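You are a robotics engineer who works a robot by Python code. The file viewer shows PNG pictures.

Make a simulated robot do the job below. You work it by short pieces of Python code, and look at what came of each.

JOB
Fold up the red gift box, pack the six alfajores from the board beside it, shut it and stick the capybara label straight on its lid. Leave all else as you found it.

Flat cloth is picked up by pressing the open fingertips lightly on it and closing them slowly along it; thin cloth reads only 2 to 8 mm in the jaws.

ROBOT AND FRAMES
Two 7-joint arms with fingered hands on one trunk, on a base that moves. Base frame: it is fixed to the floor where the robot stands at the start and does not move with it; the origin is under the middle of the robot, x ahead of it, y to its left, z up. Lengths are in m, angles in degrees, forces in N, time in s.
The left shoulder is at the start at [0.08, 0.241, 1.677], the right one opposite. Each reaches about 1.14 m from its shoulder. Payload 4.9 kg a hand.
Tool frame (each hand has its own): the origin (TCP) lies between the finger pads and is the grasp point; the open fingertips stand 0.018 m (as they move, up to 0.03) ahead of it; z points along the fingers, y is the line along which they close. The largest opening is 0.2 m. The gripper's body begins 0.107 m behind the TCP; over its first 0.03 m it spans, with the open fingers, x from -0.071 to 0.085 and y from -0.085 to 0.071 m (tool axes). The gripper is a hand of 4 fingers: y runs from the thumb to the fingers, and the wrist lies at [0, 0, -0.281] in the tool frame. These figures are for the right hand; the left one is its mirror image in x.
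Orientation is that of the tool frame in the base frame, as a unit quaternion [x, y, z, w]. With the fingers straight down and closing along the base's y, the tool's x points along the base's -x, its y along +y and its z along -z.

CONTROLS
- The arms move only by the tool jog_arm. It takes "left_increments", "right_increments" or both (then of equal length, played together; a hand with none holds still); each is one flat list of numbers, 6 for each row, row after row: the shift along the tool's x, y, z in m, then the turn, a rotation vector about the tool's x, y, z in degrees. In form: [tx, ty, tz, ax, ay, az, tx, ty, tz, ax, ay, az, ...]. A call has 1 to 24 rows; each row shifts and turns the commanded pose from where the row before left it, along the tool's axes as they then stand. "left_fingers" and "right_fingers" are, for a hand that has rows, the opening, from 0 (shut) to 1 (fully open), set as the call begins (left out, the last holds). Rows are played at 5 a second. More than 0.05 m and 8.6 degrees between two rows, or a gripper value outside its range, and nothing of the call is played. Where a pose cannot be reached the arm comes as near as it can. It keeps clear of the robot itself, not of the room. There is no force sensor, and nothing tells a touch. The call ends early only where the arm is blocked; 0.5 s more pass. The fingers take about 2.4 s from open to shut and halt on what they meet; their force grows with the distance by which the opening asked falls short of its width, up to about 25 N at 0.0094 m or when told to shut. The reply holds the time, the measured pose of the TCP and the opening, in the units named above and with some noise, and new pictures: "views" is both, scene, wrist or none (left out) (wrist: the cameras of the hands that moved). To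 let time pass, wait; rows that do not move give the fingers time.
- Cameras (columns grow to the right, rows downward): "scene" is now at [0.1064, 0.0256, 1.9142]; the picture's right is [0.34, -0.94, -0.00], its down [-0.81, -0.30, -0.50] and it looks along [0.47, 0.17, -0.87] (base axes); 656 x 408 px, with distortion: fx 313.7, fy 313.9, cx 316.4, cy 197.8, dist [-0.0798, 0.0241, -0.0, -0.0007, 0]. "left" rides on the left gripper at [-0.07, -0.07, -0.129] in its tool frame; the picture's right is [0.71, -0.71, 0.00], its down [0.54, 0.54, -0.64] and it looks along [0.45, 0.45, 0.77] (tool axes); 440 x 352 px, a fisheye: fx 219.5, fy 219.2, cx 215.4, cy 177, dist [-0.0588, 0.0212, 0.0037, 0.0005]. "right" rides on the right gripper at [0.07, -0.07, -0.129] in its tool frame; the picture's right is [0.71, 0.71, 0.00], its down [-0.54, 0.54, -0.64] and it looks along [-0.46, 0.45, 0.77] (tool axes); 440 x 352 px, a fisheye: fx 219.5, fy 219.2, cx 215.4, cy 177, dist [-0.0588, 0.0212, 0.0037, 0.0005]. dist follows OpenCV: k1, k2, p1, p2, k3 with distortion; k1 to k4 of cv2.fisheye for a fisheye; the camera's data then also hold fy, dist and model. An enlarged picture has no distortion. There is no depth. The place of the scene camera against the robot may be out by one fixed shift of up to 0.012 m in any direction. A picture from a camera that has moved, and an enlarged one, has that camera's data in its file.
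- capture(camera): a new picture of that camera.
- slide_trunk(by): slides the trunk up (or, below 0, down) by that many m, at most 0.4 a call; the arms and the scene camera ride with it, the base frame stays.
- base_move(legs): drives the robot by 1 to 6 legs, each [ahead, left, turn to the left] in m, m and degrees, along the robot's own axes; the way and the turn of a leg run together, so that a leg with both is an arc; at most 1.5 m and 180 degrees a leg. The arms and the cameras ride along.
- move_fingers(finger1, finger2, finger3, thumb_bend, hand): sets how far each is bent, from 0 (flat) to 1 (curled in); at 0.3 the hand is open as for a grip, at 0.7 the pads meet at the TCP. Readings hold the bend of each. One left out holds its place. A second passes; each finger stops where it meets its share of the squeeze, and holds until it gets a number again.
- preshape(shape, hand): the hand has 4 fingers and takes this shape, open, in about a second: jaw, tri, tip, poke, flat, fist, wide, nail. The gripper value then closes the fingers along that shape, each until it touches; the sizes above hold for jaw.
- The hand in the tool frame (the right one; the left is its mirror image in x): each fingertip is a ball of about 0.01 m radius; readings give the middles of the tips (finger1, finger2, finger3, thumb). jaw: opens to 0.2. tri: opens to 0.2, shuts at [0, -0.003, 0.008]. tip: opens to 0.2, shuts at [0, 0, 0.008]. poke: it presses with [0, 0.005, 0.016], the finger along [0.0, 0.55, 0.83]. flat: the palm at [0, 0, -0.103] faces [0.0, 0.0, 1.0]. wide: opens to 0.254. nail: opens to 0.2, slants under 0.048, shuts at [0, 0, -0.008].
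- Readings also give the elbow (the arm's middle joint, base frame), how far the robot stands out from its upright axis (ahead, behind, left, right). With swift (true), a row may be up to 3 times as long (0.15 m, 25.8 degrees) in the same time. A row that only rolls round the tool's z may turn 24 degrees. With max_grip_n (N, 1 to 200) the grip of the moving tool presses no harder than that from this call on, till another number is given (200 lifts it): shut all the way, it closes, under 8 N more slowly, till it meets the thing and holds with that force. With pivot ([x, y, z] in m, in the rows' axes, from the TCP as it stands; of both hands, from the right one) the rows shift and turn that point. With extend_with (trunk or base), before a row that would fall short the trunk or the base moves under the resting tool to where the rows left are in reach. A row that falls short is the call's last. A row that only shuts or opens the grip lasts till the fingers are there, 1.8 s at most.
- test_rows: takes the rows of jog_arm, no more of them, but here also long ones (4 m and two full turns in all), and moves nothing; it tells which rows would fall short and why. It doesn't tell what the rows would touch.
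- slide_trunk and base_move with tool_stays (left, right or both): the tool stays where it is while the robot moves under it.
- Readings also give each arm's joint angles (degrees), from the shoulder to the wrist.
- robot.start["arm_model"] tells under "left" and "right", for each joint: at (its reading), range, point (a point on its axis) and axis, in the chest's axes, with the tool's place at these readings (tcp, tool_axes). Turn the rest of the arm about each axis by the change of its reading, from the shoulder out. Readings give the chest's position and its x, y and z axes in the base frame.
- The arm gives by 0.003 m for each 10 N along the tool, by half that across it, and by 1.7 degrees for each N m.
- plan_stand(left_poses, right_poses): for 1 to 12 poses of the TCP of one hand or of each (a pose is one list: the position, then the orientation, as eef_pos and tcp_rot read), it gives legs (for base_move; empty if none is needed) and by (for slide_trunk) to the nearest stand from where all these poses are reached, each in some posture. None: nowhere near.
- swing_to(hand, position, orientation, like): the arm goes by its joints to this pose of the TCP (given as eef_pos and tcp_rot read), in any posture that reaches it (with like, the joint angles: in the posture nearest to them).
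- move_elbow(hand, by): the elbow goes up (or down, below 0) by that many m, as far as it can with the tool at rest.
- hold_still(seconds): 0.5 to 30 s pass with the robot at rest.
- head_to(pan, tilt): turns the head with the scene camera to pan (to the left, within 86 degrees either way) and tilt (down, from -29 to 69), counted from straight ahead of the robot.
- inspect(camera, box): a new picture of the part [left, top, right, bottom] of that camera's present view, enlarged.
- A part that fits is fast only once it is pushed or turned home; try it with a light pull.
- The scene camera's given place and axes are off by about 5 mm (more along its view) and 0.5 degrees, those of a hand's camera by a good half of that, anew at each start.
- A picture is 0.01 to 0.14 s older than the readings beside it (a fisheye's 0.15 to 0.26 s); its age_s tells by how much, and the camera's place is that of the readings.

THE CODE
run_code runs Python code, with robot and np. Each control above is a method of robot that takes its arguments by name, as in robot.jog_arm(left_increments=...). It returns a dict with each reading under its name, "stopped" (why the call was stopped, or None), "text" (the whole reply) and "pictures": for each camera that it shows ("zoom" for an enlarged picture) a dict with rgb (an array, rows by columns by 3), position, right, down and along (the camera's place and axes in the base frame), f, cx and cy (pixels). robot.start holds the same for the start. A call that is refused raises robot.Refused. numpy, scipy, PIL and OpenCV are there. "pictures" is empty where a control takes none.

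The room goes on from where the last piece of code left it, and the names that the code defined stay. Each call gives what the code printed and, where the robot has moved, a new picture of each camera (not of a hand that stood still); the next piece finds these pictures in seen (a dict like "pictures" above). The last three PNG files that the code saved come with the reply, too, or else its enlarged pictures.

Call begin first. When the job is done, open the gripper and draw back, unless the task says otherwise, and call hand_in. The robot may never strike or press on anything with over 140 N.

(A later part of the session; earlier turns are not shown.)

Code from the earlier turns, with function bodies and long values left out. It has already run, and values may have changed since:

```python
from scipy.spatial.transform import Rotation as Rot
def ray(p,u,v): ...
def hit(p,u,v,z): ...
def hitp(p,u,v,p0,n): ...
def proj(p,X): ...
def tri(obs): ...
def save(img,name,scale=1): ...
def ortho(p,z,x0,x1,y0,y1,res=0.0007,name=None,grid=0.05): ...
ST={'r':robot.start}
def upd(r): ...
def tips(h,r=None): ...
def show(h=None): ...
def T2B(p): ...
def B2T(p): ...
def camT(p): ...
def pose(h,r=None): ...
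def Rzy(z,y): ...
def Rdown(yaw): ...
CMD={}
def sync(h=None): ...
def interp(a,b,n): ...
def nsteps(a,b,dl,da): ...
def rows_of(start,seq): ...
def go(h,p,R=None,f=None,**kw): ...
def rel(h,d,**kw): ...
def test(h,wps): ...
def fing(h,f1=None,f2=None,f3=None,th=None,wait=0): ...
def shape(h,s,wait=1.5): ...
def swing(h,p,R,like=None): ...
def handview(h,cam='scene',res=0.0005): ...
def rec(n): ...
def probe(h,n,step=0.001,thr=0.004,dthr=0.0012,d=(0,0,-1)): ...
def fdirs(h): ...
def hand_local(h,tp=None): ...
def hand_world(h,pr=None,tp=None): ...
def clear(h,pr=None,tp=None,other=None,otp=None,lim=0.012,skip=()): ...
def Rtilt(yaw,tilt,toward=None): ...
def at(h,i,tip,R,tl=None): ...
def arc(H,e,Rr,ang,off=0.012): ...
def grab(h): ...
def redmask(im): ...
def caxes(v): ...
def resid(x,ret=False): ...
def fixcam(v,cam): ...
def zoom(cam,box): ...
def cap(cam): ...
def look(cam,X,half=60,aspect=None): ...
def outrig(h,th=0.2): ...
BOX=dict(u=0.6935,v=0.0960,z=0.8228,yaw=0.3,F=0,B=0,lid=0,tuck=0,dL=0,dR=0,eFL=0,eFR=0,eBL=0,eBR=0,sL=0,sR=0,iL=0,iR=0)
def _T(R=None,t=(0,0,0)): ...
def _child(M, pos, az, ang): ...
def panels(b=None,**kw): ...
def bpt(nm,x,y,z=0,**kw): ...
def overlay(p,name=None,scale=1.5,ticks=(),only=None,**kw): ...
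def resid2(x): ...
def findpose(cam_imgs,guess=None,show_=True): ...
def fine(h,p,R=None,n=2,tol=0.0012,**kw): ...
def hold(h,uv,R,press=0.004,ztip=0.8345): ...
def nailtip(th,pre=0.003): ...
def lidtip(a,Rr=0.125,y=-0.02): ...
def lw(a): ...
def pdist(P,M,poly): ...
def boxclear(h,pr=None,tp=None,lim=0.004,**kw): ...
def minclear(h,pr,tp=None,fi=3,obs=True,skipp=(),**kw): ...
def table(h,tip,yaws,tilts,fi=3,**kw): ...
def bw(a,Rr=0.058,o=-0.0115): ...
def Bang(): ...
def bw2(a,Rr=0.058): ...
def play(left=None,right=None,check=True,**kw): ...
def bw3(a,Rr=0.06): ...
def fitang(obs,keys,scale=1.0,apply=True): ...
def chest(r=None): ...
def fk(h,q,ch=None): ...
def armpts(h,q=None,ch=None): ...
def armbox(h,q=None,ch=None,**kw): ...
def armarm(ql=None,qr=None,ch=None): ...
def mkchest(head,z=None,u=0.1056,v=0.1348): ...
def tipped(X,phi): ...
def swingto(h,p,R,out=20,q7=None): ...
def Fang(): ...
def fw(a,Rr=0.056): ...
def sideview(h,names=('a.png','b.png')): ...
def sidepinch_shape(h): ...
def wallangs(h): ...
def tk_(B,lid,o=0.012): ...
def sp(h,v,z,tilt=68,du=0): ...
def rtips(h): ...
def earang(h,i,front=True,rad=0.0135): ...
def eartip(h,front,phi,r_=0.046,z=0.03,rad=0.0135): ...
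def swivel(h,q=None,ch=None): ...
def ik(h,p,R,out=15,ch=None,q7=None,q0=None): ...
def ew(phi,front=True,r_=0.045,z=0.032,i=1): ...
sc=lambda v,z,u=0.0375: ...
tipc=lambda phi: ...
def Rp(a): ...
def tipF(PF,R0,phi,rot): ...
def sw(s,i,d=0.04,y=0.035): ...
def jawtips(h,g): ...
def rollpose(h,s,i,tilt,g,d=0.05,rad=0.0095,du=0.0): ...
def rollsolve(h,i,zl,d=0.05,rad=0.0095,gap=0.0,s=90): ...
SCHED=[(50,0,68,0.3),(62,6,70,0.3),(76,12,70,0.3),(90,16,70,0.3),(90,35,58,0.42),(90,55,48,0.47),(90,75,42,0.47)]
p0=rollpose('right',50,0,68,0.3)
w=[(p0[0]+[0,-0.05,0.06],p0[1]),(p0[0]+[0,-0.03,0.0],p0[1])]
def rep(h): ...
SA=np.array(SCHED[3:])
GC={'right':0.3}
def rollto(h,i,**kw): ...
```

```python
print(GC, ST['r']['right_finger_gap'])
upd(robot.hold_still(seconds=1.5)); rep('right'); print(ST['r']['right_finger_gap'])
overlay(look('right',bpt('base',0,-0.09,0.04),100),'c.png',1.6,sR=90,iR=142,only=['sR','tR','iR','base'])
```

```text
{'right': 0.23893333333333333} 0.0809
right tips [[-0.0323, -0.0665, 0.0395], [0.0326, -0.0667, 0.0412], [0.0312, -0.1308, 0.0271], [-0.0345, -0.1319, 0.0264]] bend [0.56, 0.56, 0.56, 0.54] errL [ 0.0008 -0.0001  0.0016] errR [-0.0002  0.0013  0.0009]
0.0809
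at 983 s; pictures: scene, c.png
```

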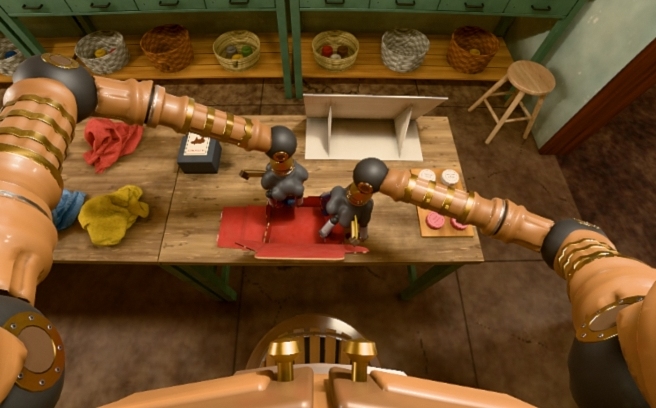

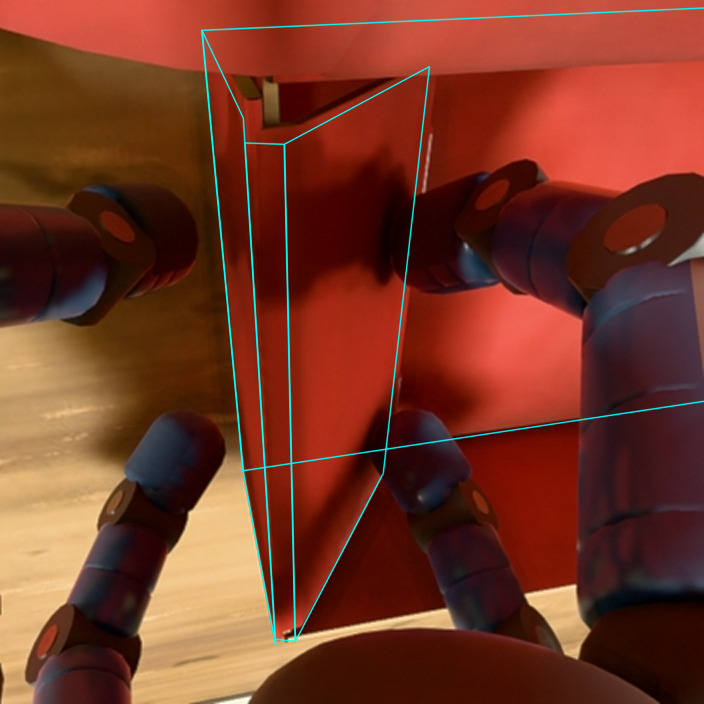

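```python
go('right',CMD['right'][0],f=0.2,quiet=True); upd(robot.hold_still(seconds=1.0)); GC['right']=0.2
rep('right'); print(ST['r']['right_finger_gap'], ST['r']['text'][:300])
overlay(look('right',bpt('base',0,-0.09,0.04),100),'c.png',1.6,sR=90,iR=152,only=['sR','tR','iR','base'])
```

```text
right tips [[-0.0318, -0.0681, 0.0374], [0.0336, -0.0675, 0.0377], [0.0317, -0.1323, 0.025], [-0.034, -0.1335, 0.0243]] bend [0.56, 0.56, 0.56, 0.54] errL [ 0.0009 -0.      0.0015] errR [ 0.0002 -0.0002 -0.0012]
0.0809 time: 992.4
left_eef_pos: [0.6893, 0.1292, 0.8695]
left_tcp_rot: [0.898, -0.441, -0.002, -0.003]
left_finger_gap: 0.0084
left_shape: jaw
left_bend: [0.7, 0.7, 0.7, 0.68]
left_fingertips: [[-0.0122, -0.001, 0.0069], [0.0002, 0.0111, 0.0073], [0.0113, 0.0006, 0.0073], [-0.0003, -0.0121, 0.0073]]
left_
at 994 s; pictures: scene, c.png
```

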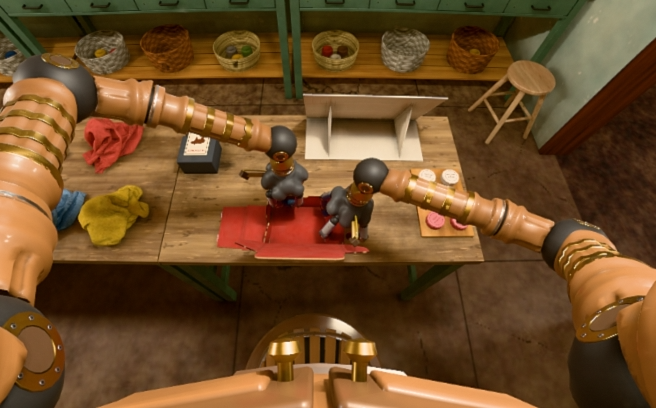

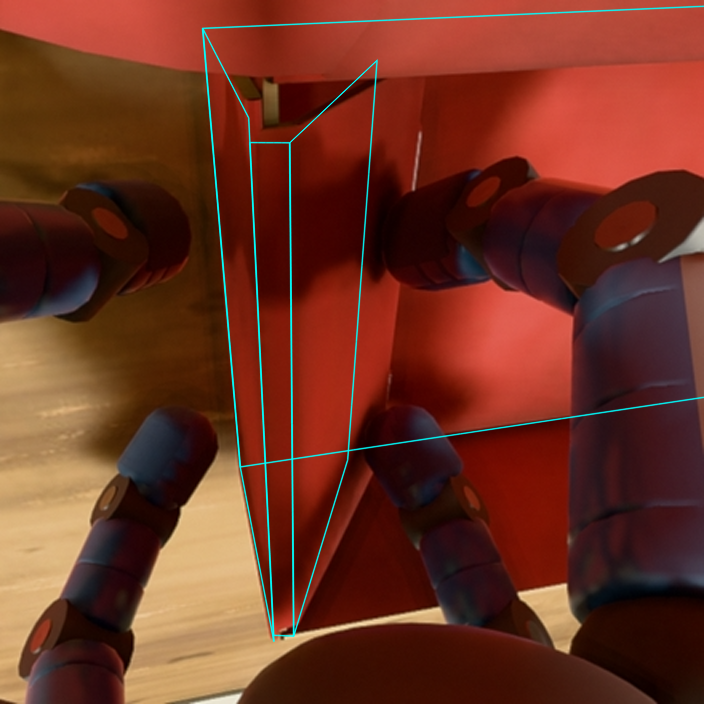

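```python
fing('right',f3=0.605,th=0.605); rep('right')
fing('right',f1=0.605,f2=0.605); rep('right')
overlay(look('right',bpt('base',0,-0.09,0.04),100),'c.png',1.6,sR=90,iR=152,only=['sR','tR','iR','base'])
```

```text
right tips [[-0.0318, -0.0682, 0.0373], [0.0337, -0.0676, 0.0376], [0.0252, -0.1245, 0.0249], [-0.0241, -0.1246, 0.025]] bend [0.56, 0.56, 0.6, 0.59] errL [ 0.0009 -0.      0.0015] errR [ 0.0002 -0.0003 -0.0013]
right tips [[-0.027, -0.0748, 0.0343], [0.019, -0.0771, 0.0352], [0.0252, -0.1243, 0.0252], [-0.024, -0.1244, 0.0254]] bend [0.59, 0.62, 0.6, 0.59] errL [ 0.0009 -0.      0.0014] errR [ 0.0003  0.     -0.0011]
at 998 s; pictures: scene, right, c.png
```

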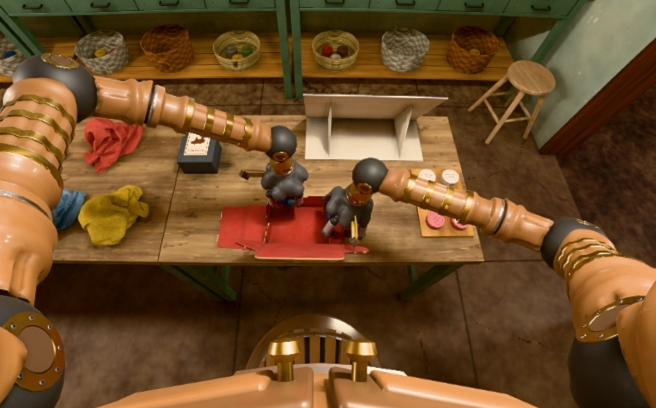

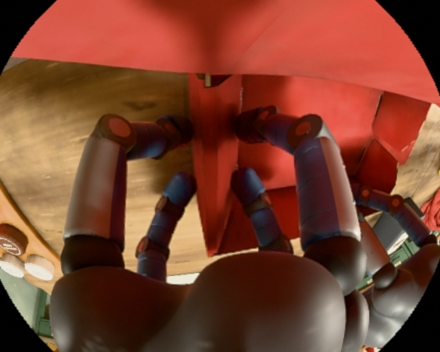

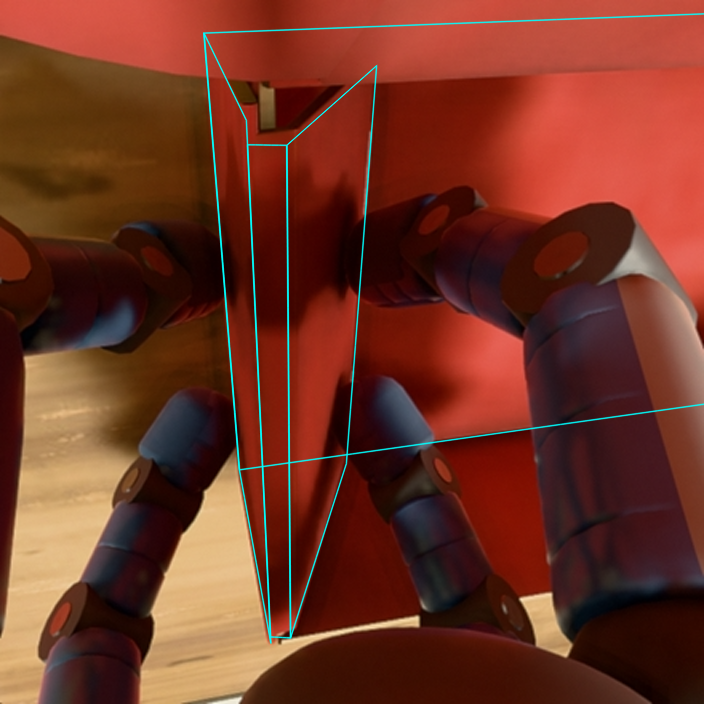

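```python
def rollstep(h,i,extra=0.0):
    t=np.interp(i,SA[:,1],SA[:,2]); g=float(np.interp(i,SA[:,1],SA[:,3])); b=0.7-0.1*g/0.255
    pr=rollpose(h,90,i,t,g); go(h,pr[0],pr[1],dl=0.004,da=3,tol=0.012,quiet=True)
    fing(h,f3=b,th=b); fing(h,f1=b+extra,f2=b+extra); print(i,round(b,3)); rep(h)
for i in (160,168): rollstep('right',i)
overlay(look('right',bpt('base',0,-0.09,0.04),100),'c.png',1.6,sR=90,iR=168,only=['sR','tR','iR','base'])
overlay(look('scene',bpt('base',-0.0,-0.05,0.03),55),'a.png',1.5,sR=90,iR=168,only=['sR','tR','iR','base'])
```

```text
160 0.624
right tips [[-0.019, -0.0837, 0.0302], [0.0201, -0.0834, 0.0303], [0.0215, -0.1237, 0.0236], [-0.0217, -0.1239, 0.0227]] bend [0.63, 0.63, 0.62, 0.63] errL [ 0.0008 -0.0001  0.0014] errR [-0.0002  0.0003 -0.0009]
168 0.642
right tips [[-0.0239, -0.0829, 0.0261], [0.0203, -0.0835, 0.0261], [0.0169, -0.1233, 0.025], [-0.0195, -0.123, 0.025]] bend [0.6, 0.61, 0.63, 0.66] errL [0.0002 0.0008 0.0022] errR [-0.0015  0.0008  0.0023]
at 1005 s; pictures: scene, right, c.png, a.png
```

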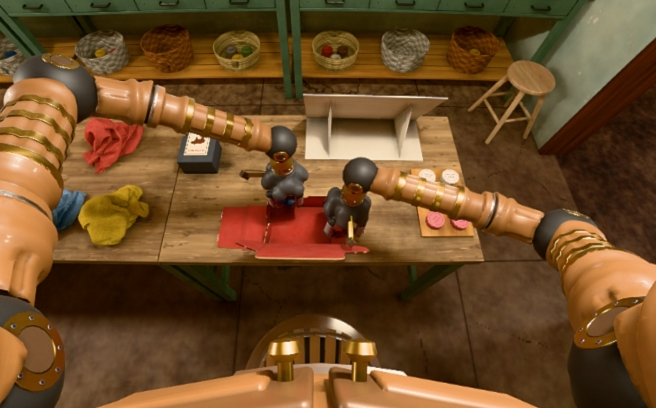

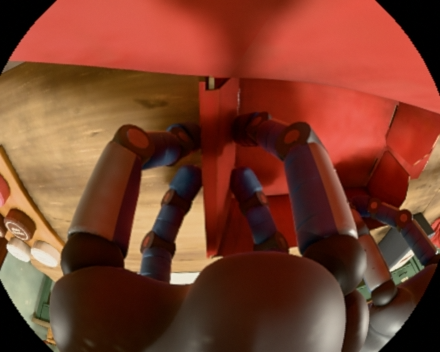

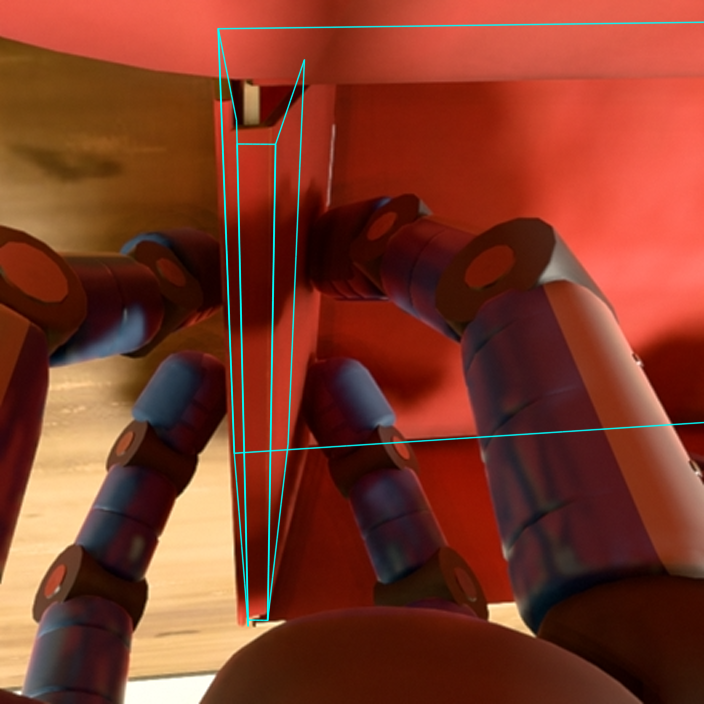

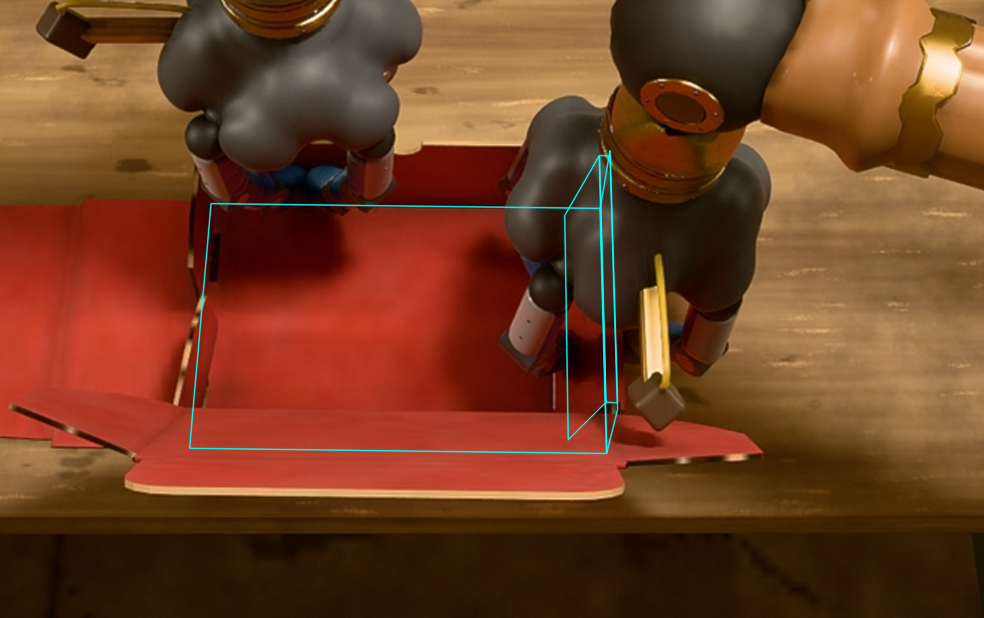

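```python
fing('right',f1=0.72,f2=0.72,wait=0.5); rep('right')
overlay(look('right',bpt('base',0,-0.09,0.04),100),'c.png',1.6,sR=90,iR=168,only=['sR','tR','iR','base'])
```

```text
right tips [[-0.0196, -0.0823, 0.022], [0.0174, -0.0825, 0.0223], [0.0144, -0.1236, 0.0257], [-0.0196, -0.1236, 0.0266]] bend [0.59, 0.59, 0.64, 0.64] errL [0.0002 0.0008 0.0023] errR [-0.0016  0.0003  0.0017]
at 1007 s; pictures: scene, c.png
```

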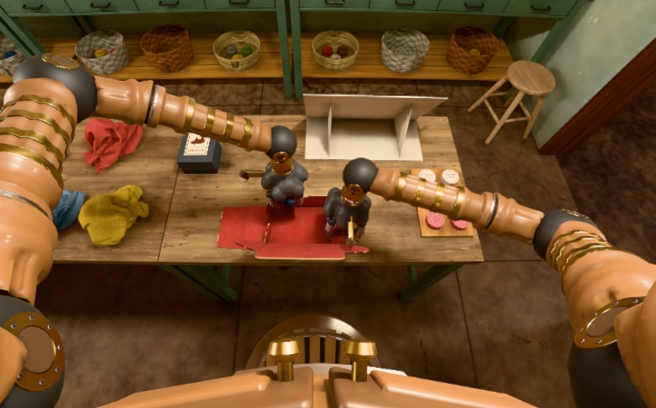

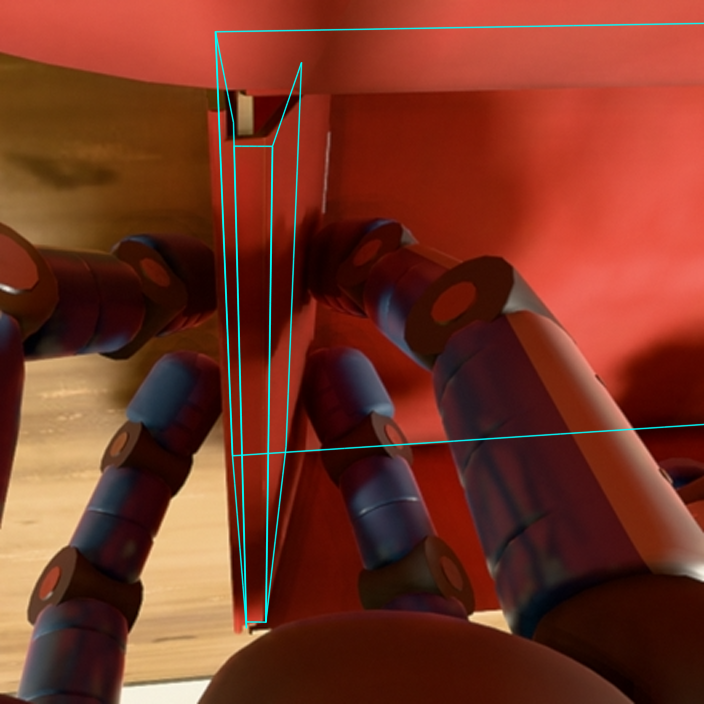

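```python
def rock(h,deg,piv=None,shift=(0,0,0)):
    sg=1 if h=='right' else -1; T=tips(h); piv=T[2:].mean(0)-(pose(h)[0]-CMD[h][0]) if piv is None else piv
    Rk=Rot.from_rotvec(Rot.from_euler('z',BOX['yaw'],degrees=True).apply([sg,0,0])*np.radians(deg))
    p,R=CMD[h]; go(h,piv+Rk.apply(p-piv)+shift,Rk*R,dl=0.003,da=1.5,tol=0.012,quiet=True)
for k in range(2):
    rock('right',3.5); upd(robot.hold_still(seconds=0.5)); rep('right')
overlay(look('right',bpt('base',0,-0.09,0.04),100),'c.png',1.6,sR=90,iR=168,only=['sR','tR','iR','base'])
```

```text
right tips [[-0.0192, -0.083, 0.0223], [0.016, -0.0824, 0.0224], [0.0165, -0.1239, 0.0251], [-0.0185, -0.1239, 0.025]] bend [0.59, 0.59, 0.64, 0.64] errL [0.0002 0.0008 0.0023] errR [-0.0016 -0.0007  0.0001]
right tips [[-0.0181, -0.0834, 0.0242], [0.017, -0.0828, 0.0243], [0.0174, -0.1244, 0.0246], [-0.0176, -0.1244, 0.0245]] bend [0.59, 0.59, 0.64, 0.64] errL [0.0003 0.0008 0.0022] errR [-0.0007 -0.0011 -0.0004]
at 1010 s; pictures: scene, right, c.png
```

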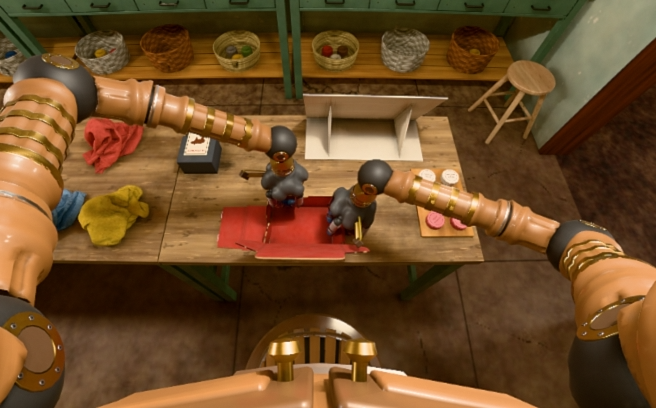

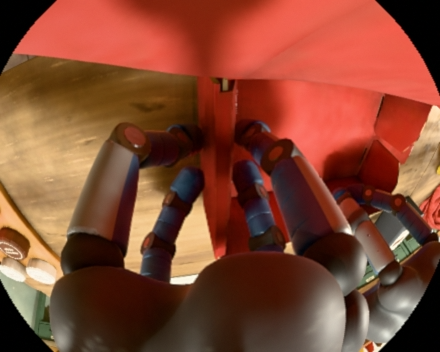

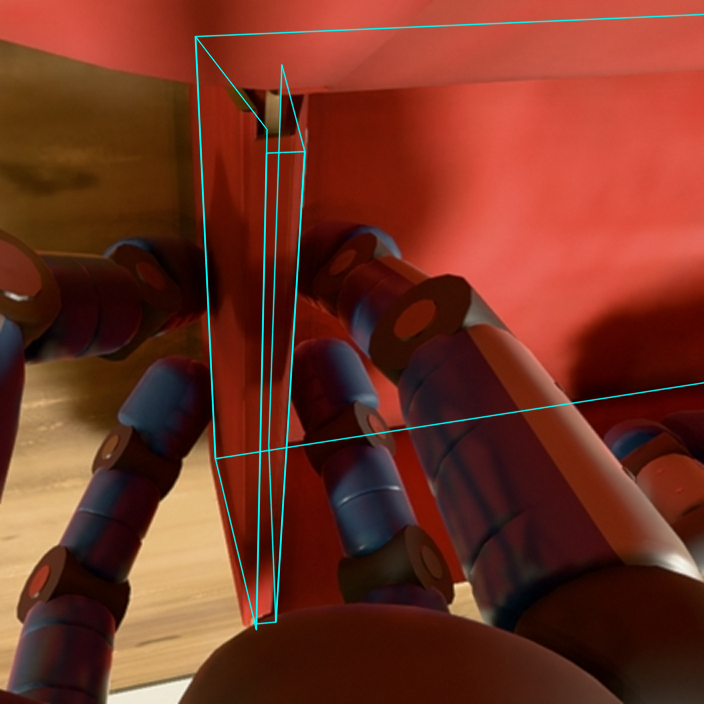

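```python
Lf=look('left',bpt('base',0,-0.09,0.01),40); save(Lf['rgb'],'a.png',2)
S=look('scene',bpt('base',-0.04,-0.09,0.03),20); overlay(S,'b.png',1.5,sR=90,iR=161,only=['sR','tR','iR','base'])
Rr=look('right',bpt('base',-0.06,-0.11,0.07),35); save(Rr['rgb'],'c.png',2)
```

```text
at 1010 s; pictures: a.png, b.png, c.png
```

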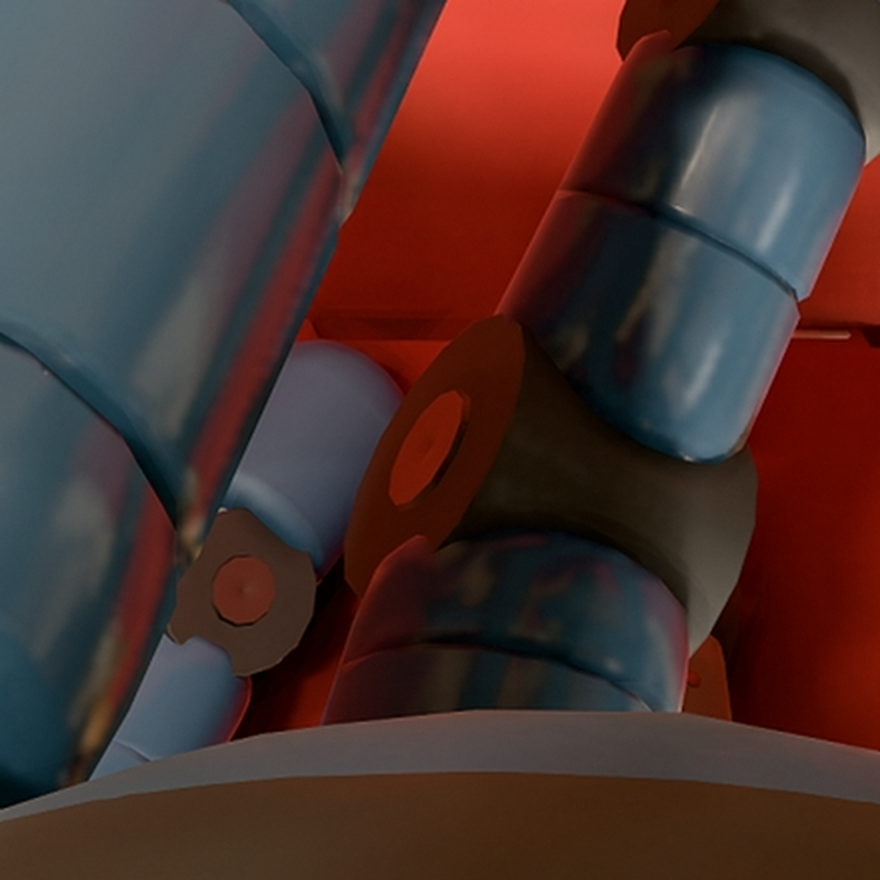

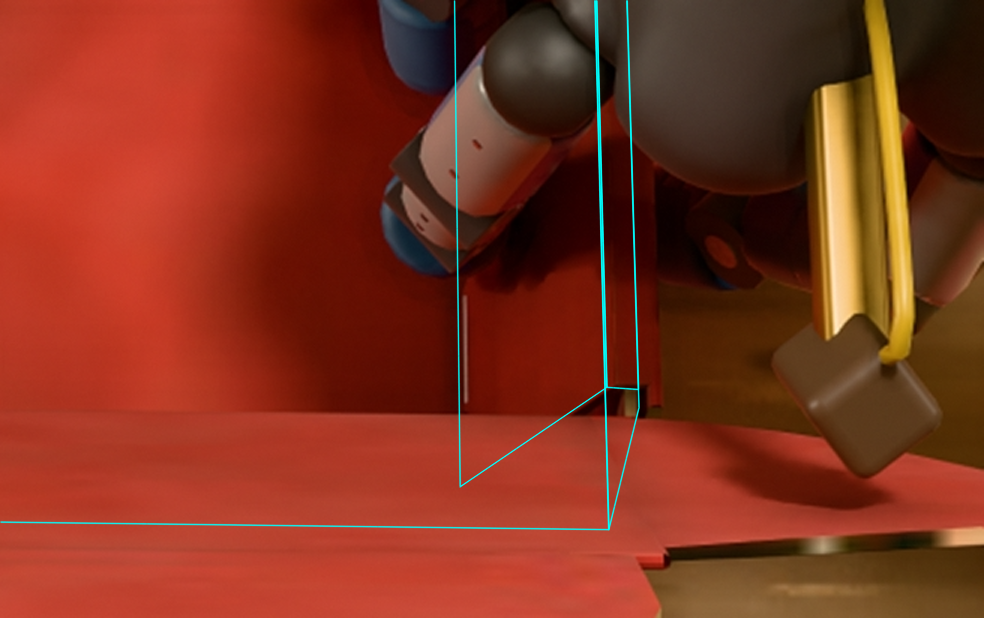

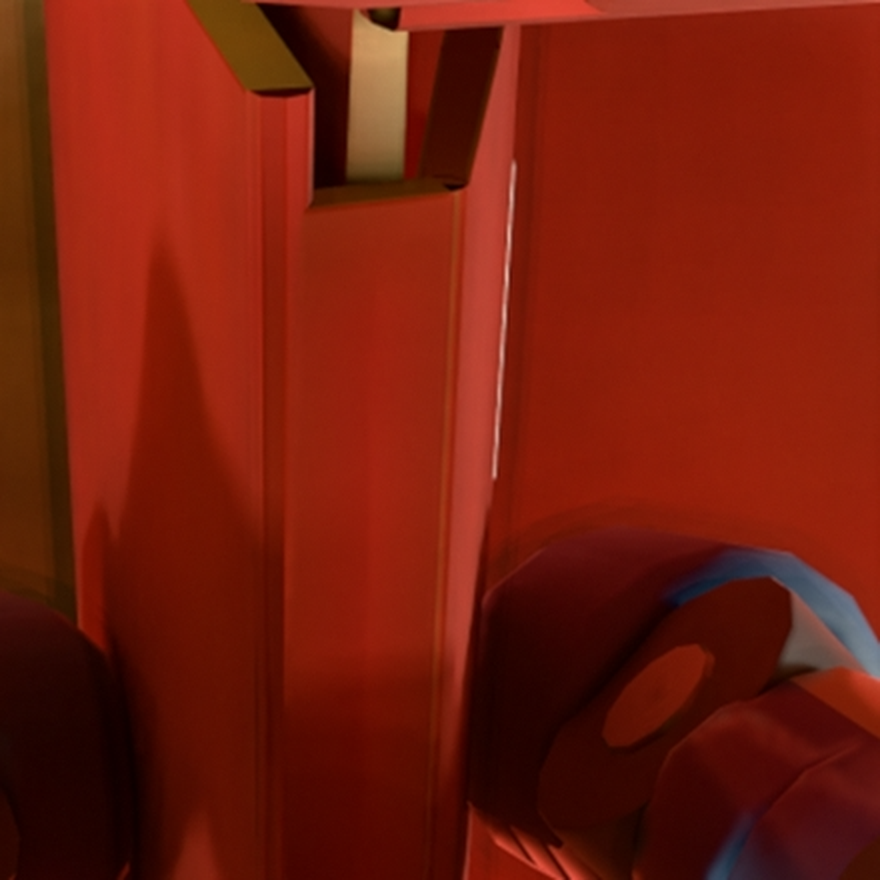

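```python
fing('right',0.75,0.75,0.75,0.75,wait=1.0); rep('right'); print(ST['r']['right_fingertips'])
overlay(look('right',bpt('base',0,-0.09,0.04),100),'c.png',1.6,sR=90,iR=168,only=['sR','tR','iR','base'])
S=look('scene',bpt('base',-0.04,-0.09,0.03),20); overlay(S,'b.png',1.2,sR=90,iR=161,only=['sR','tR','iR','base'])
```

```text
right tips [[-0.0182, -0.0847, 0.0248], [0.0143, -0.0858, 0.0261], [0.0123, -0.1229, 0.024], [-0.0165, -0.1222, 0.0249]] bend [0.6, 0.6, 0.64, 0.67] errL [0.0003 0.0009 0.0022] errR [-0.0023 -0.0014  0.0015]
[[0.0268, 0.0045, 0.0176], [0.0032, 0.0268, 0.016], [-0.0214, -0.0007, 0.0107], [-0.0003, -0.0204, 0.01]]
at 1013 s; pictures: scene, right, c.png, b.png
```

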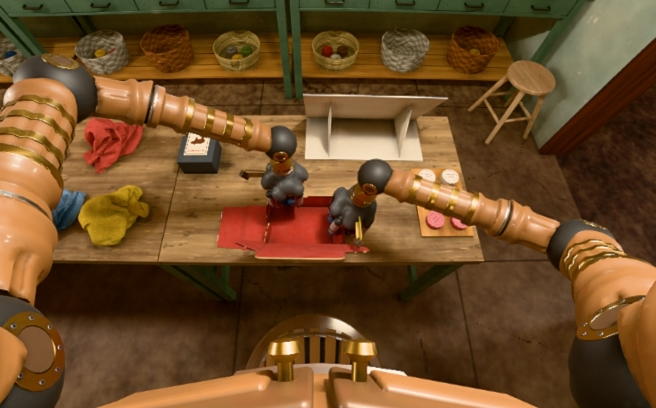

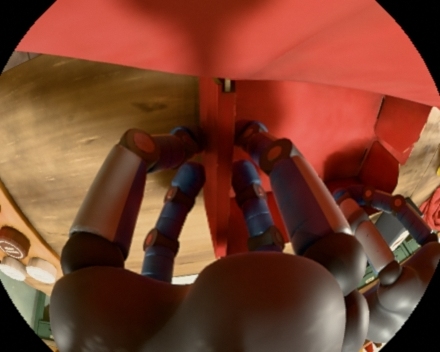

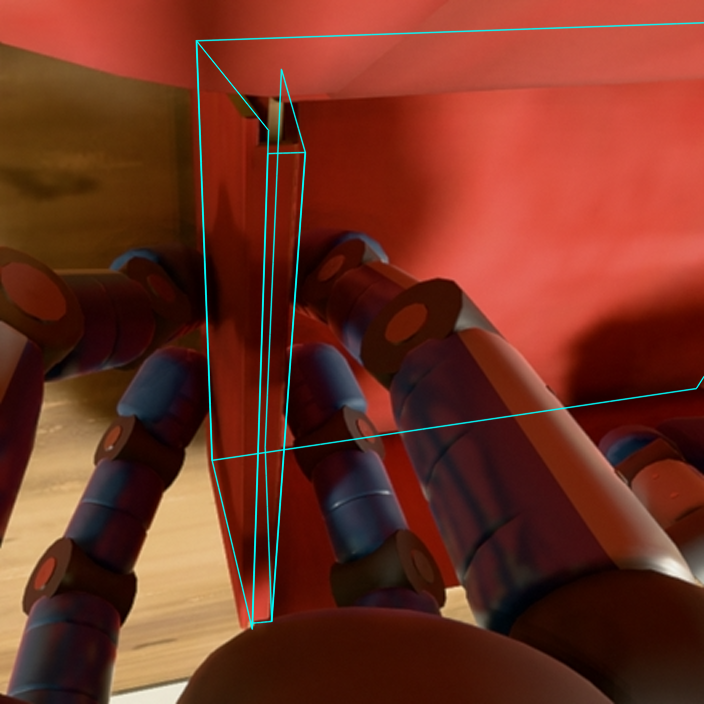

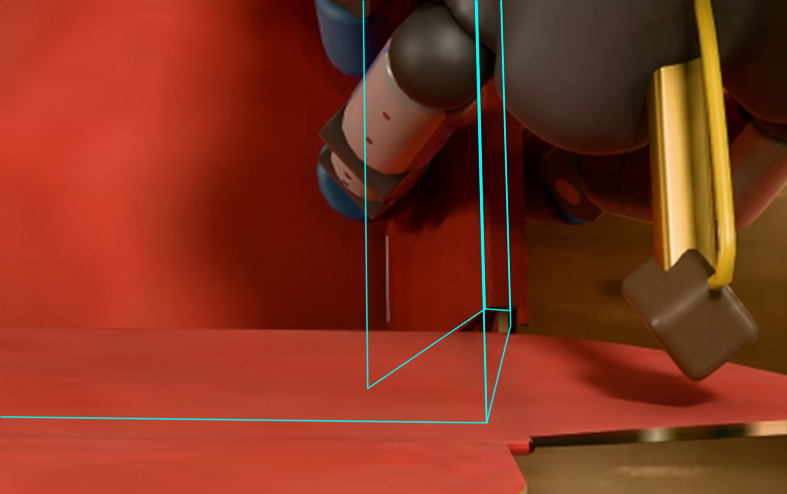

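```python
for k in range(3):
    fing('right',0.76+0.01*k,0.76+0.01*k,0.76+0.01*k,0.76+0.01*k,wait=0.5); rep('right')
overlay(look('right',bpt('base',0,-0.09,0.04),100),'c.png',1.6,sR=90,iR=168,only=['sR','tR','iR','base'])
S=look('scene',bpt('base',-0.04,-0.09,0.03),20); overlay(S,'b.png',1.2,sR=90,iR=161,only=['sR','tR','iR','base'])
```

```text
right tips [[-0.0183, -0.0881, 0.0252], [0.0138, -0.0876, 0.0249], [0.0093, -0.1226, 0.0247], [-0.016, -0.1216, 0.0242]] bend [0.6, 0.6, 0.66, 0.69] errL [0.0008 0.0018 0.0021] errR [-0.0029 -0.0032  0.0003]
right tips [[-0.0145, -0.0858, 0.0234], [0.0167, -0.0859, 0.0237], [0.0089, -0.1199, 0.0253], [-0.0115, -0.1193, 0.0235]] bend [0.61, 0.6, 0.68, 0.69] errL [0.0017 0.0027 0.0018] errR [-0.0007 -0.0021 -0.0015]
right tips [[-0.0148, -0.0878, 0.0244], [0.0149, -0.0878, 0.0243], [0.0063, -0.1192, 0.0268], [-0.0115, -0.119, 0.0238]] bend [0.61, 0.6, 0.7, 0.69] errL [0.0017 0.003  0.0018] errR [-0.0023 -0.0031 -0.0014]
at 1018 s; pictures: scene, right, c.png, b.png
```

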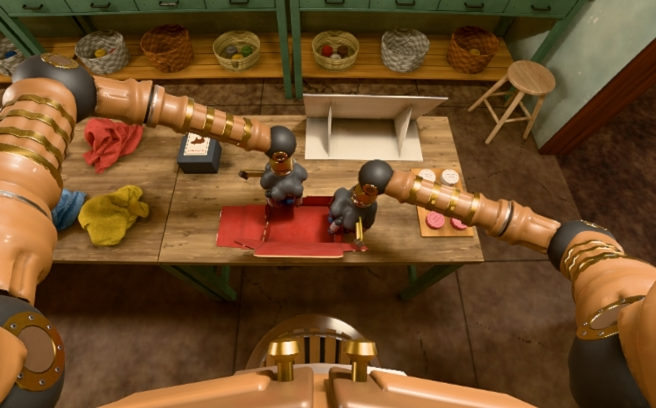

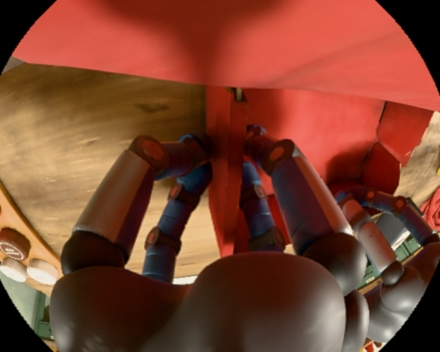

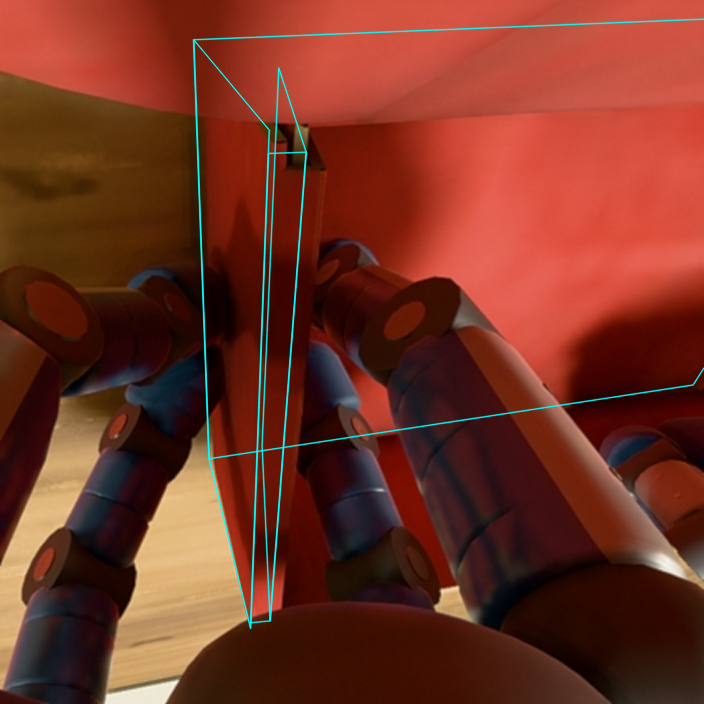

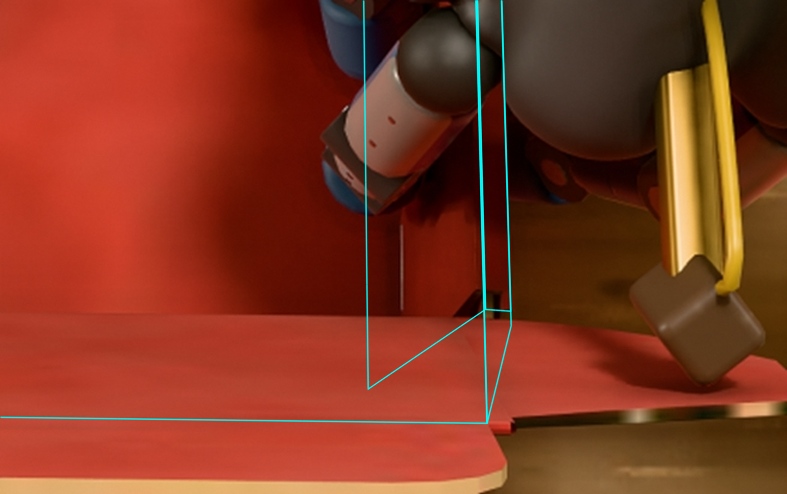

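```python
rel('right',[0,-0.006,0],dl=0.002,tol=0.012,quiet=True); rep('right')
for k in range(2):
    fing('right',0.79+0.01*k,0.79+0.01*k,0.79+0.01*k,0.79+0.01*k,wait=0.5); rep('right')
overlay(look('right',bpt('base',0,-0.09,0.04),100),'c.png',1.6,sR=90,iR=178,only=['sR','tR','iR','base'])
S=look('scene',bpt('base',-0.04,-0.09,0.03),20); overlay(S,'b.png',1.2,sR=90,iR=178,only=['sR','tR','iR','base'])
```

```text
right tips [[-0.0139, -0.0887, 0.0252], [0.0153, -0.0902, 0.0245], [0.0077, -0.1224, 0.0276], [-0.0099, -0.1213, 0.0255]] bend [0.62, 0.6, 0.7, 0.69] errL [0.0029 0.0016 0.0022] errR [-0.002  -0.0005 -0.0007]
right tips [[-0.014, -0.0937, 0.0257], [0.0152, -0.0926, 0.026], [0.0069, -0.1238, 0.0288], [-0.0089, -0.1213, 0.0277]] bend [0.62, 0.61, 0.71, 0.69] errL [0.0028 0.0015 0.0022] errR [-0.0021 -0.0023 -0.0007]
right tips [[-0.0122, -0.0965, 0.0267], [0.0138, -0.0968, 0.0254], [0.0069, -0.1231, 0.0292], [-0.0066, -0.1216, 0.0284]] bend [0.63, 0.62, 0.71, 0.69] errL [0.0028 0.0018 0.0022] errR [-0.0017 -0.0032 -0.0008]
at 1023 s; pictures: scene, right, c.png, b.png
```

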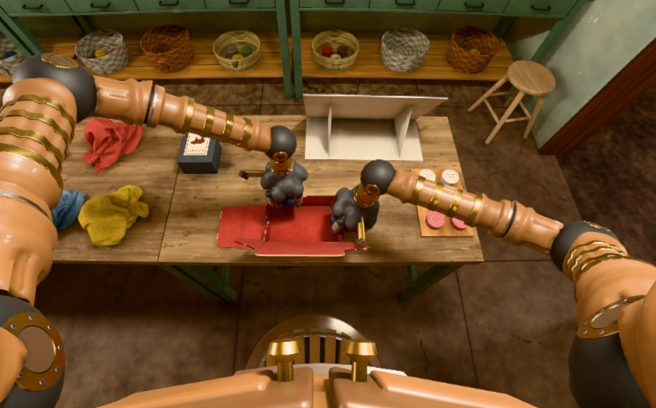

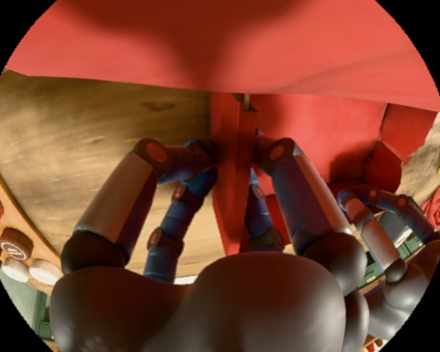

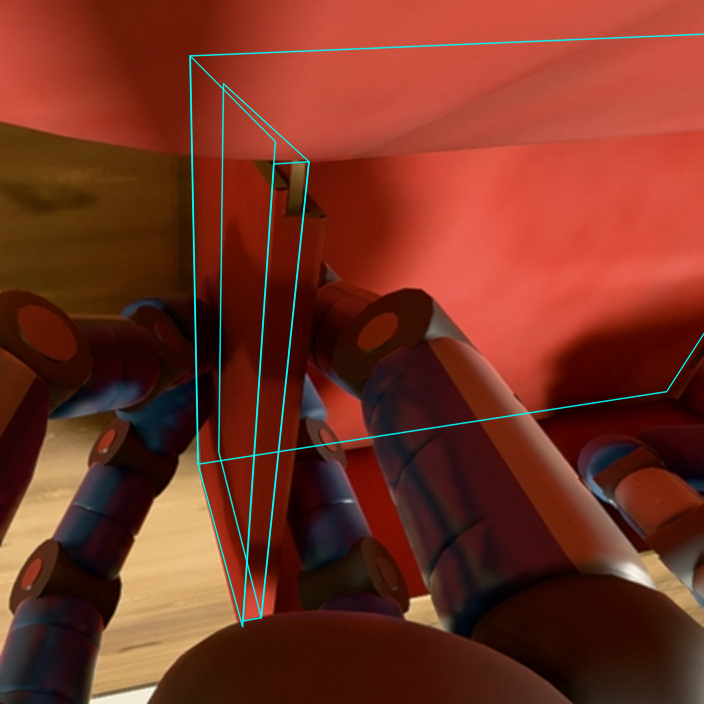

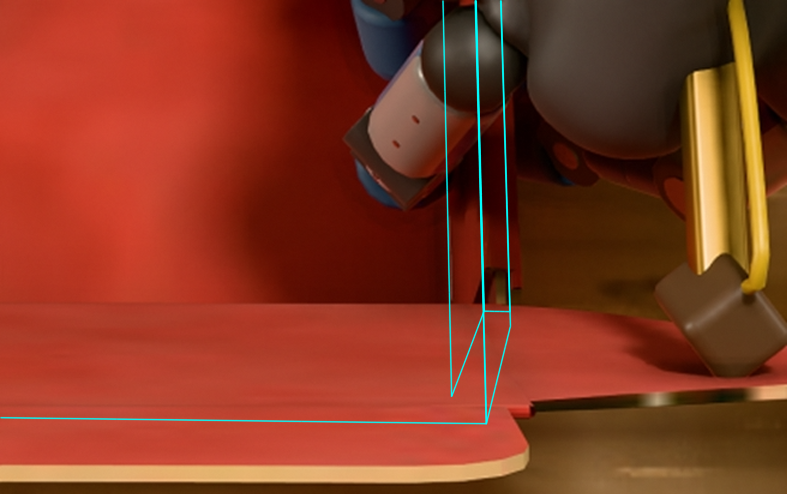

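```python
rel('right',[0,-0.003,-0.002],dl=0.002,tol=0.012,quiet=True); rep('right')
fing('right',0.81,0.81,0.81,0.81,wait=0.5); rep('right')
fing('right',f1=0.57,f2=0.57,wait=0.5); rep('right')
S=look('scene',bpt('base',-0.04,-0.09,0.03),20); overlay(S,'b.png',1.2,sR=90,iR=178,only=['sR','tR','iR','base'])
Lf=look('left',bpt('base',0,-0.1,0.01),40); save(Lf['rgb'],'a.png',2)
```

```text
right tips [[-0.0101, -0.0982, 0.0243], [0.0152, -0.0977, 0.0236], [0.0099, -0.1228, 0.0277], [-0.0046, -0.1219, 0.027]] bend [0.64, 0.62, 0.71, 0.69] errL [0.0026 0.0019 0.0022] errR [ 0.0004 -0.002  -0.0012]
right tips [[-0.0129, -0.0976, 0.0249], [0.0123, -0.0971, 0.0241], [0.0085, -0.123, 0.0286], [-0.0056, -0.1204, 0.0274]] bend [0.64, 0.62, 0.71, 0.69] errL [0.0027 0.0018 0.0023] errR [-0.0024 -0.0013 -0.0007]
right tips [[-0.0349, -0.0842, 0.0315], [0.032, -0.0828, 0.0299], [0.0065, -0.1233, 0.0291], [-0.008, -0.122, 0.0272]] bend [0.55, 0.54, 0.71, 0.69] errL [0.0007 0.0013 0.0027] errR [-0.002  -0.0011 -0.0005]
at 1027 s; pictures: scene, right, b.png, a.png
```

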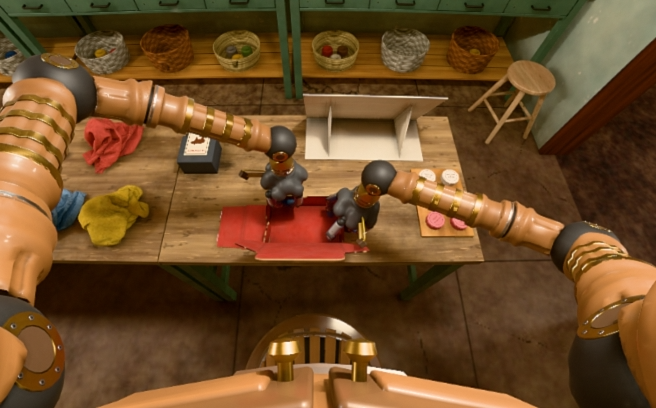

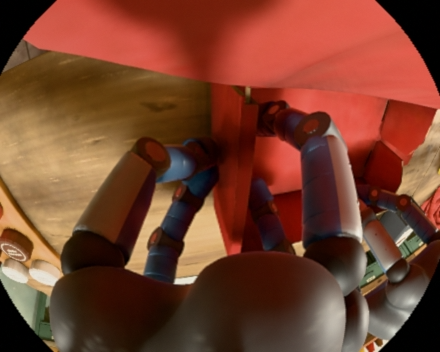

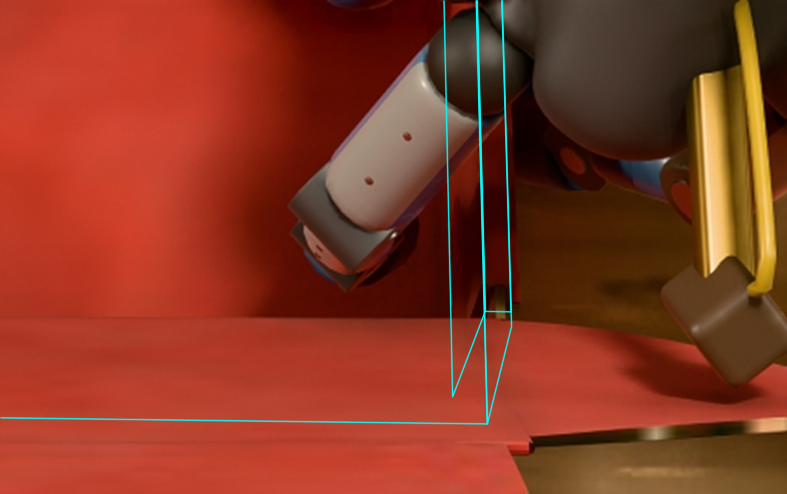

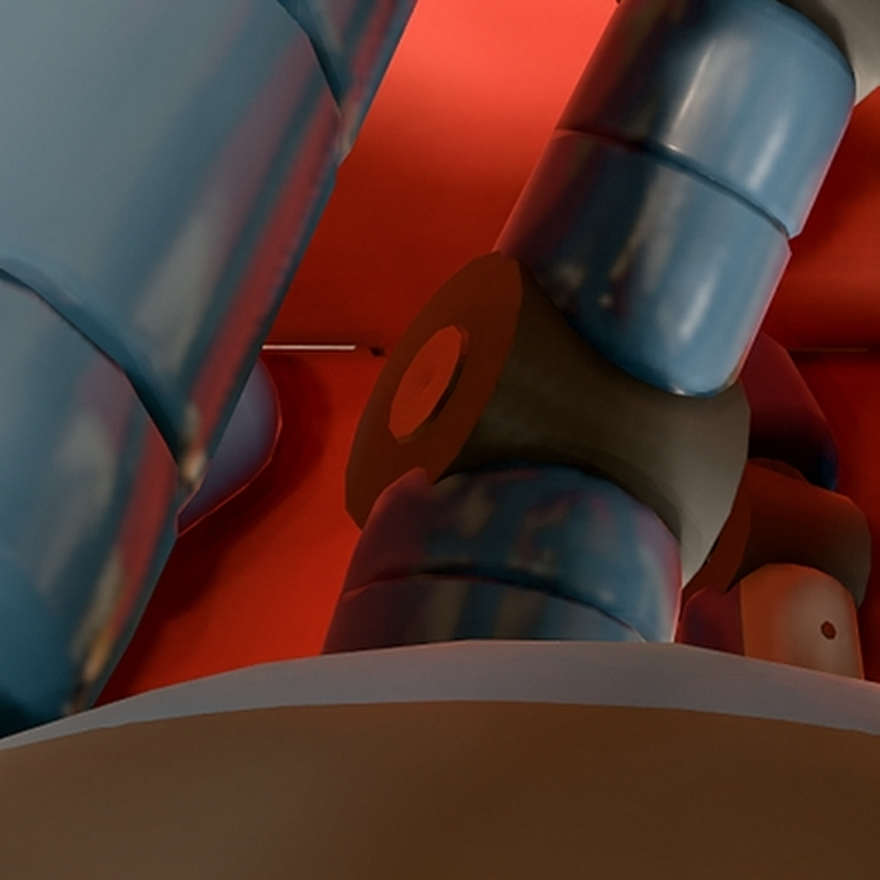

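```python
fing('right',f3=0.58,th=0.58,wait=0.5); sync('right')
p,R=CMD['right']
play(right=[(p+[0.003,-0.008,0.075],R),(p+[0.02,-0.05,0.11],R)],dl=0.015)
rep('right')
S=look('scene',bpt('base',0,-0.04,0.03),45); save(S['rgb'],'a.png',1.5)
Lf=look('left',bpt('base',0,-0.1,0.01),45); save(Lf['rgb'],'b.png',2)
```

```text
right at [ 0.608  -0.0021  0.9653] err [ 0.0006 -0.0012  0.0002] 0.1 deg
right tips [[-0.0116, -0.1371, 0.1432], [0.0516, -0.1367, 0.1415], [0.0499, -0.1975, 0.131], [-0.0095, -0.1978, 0.1304]] bend [0.56, 0.56, 0.57, 0.57] errL [0.0016 0.0009 0.0021] errR [ 0.0006 -0.0012  0.0002]
at 1032 s; pictures: scene, right, a.png, b.png
```

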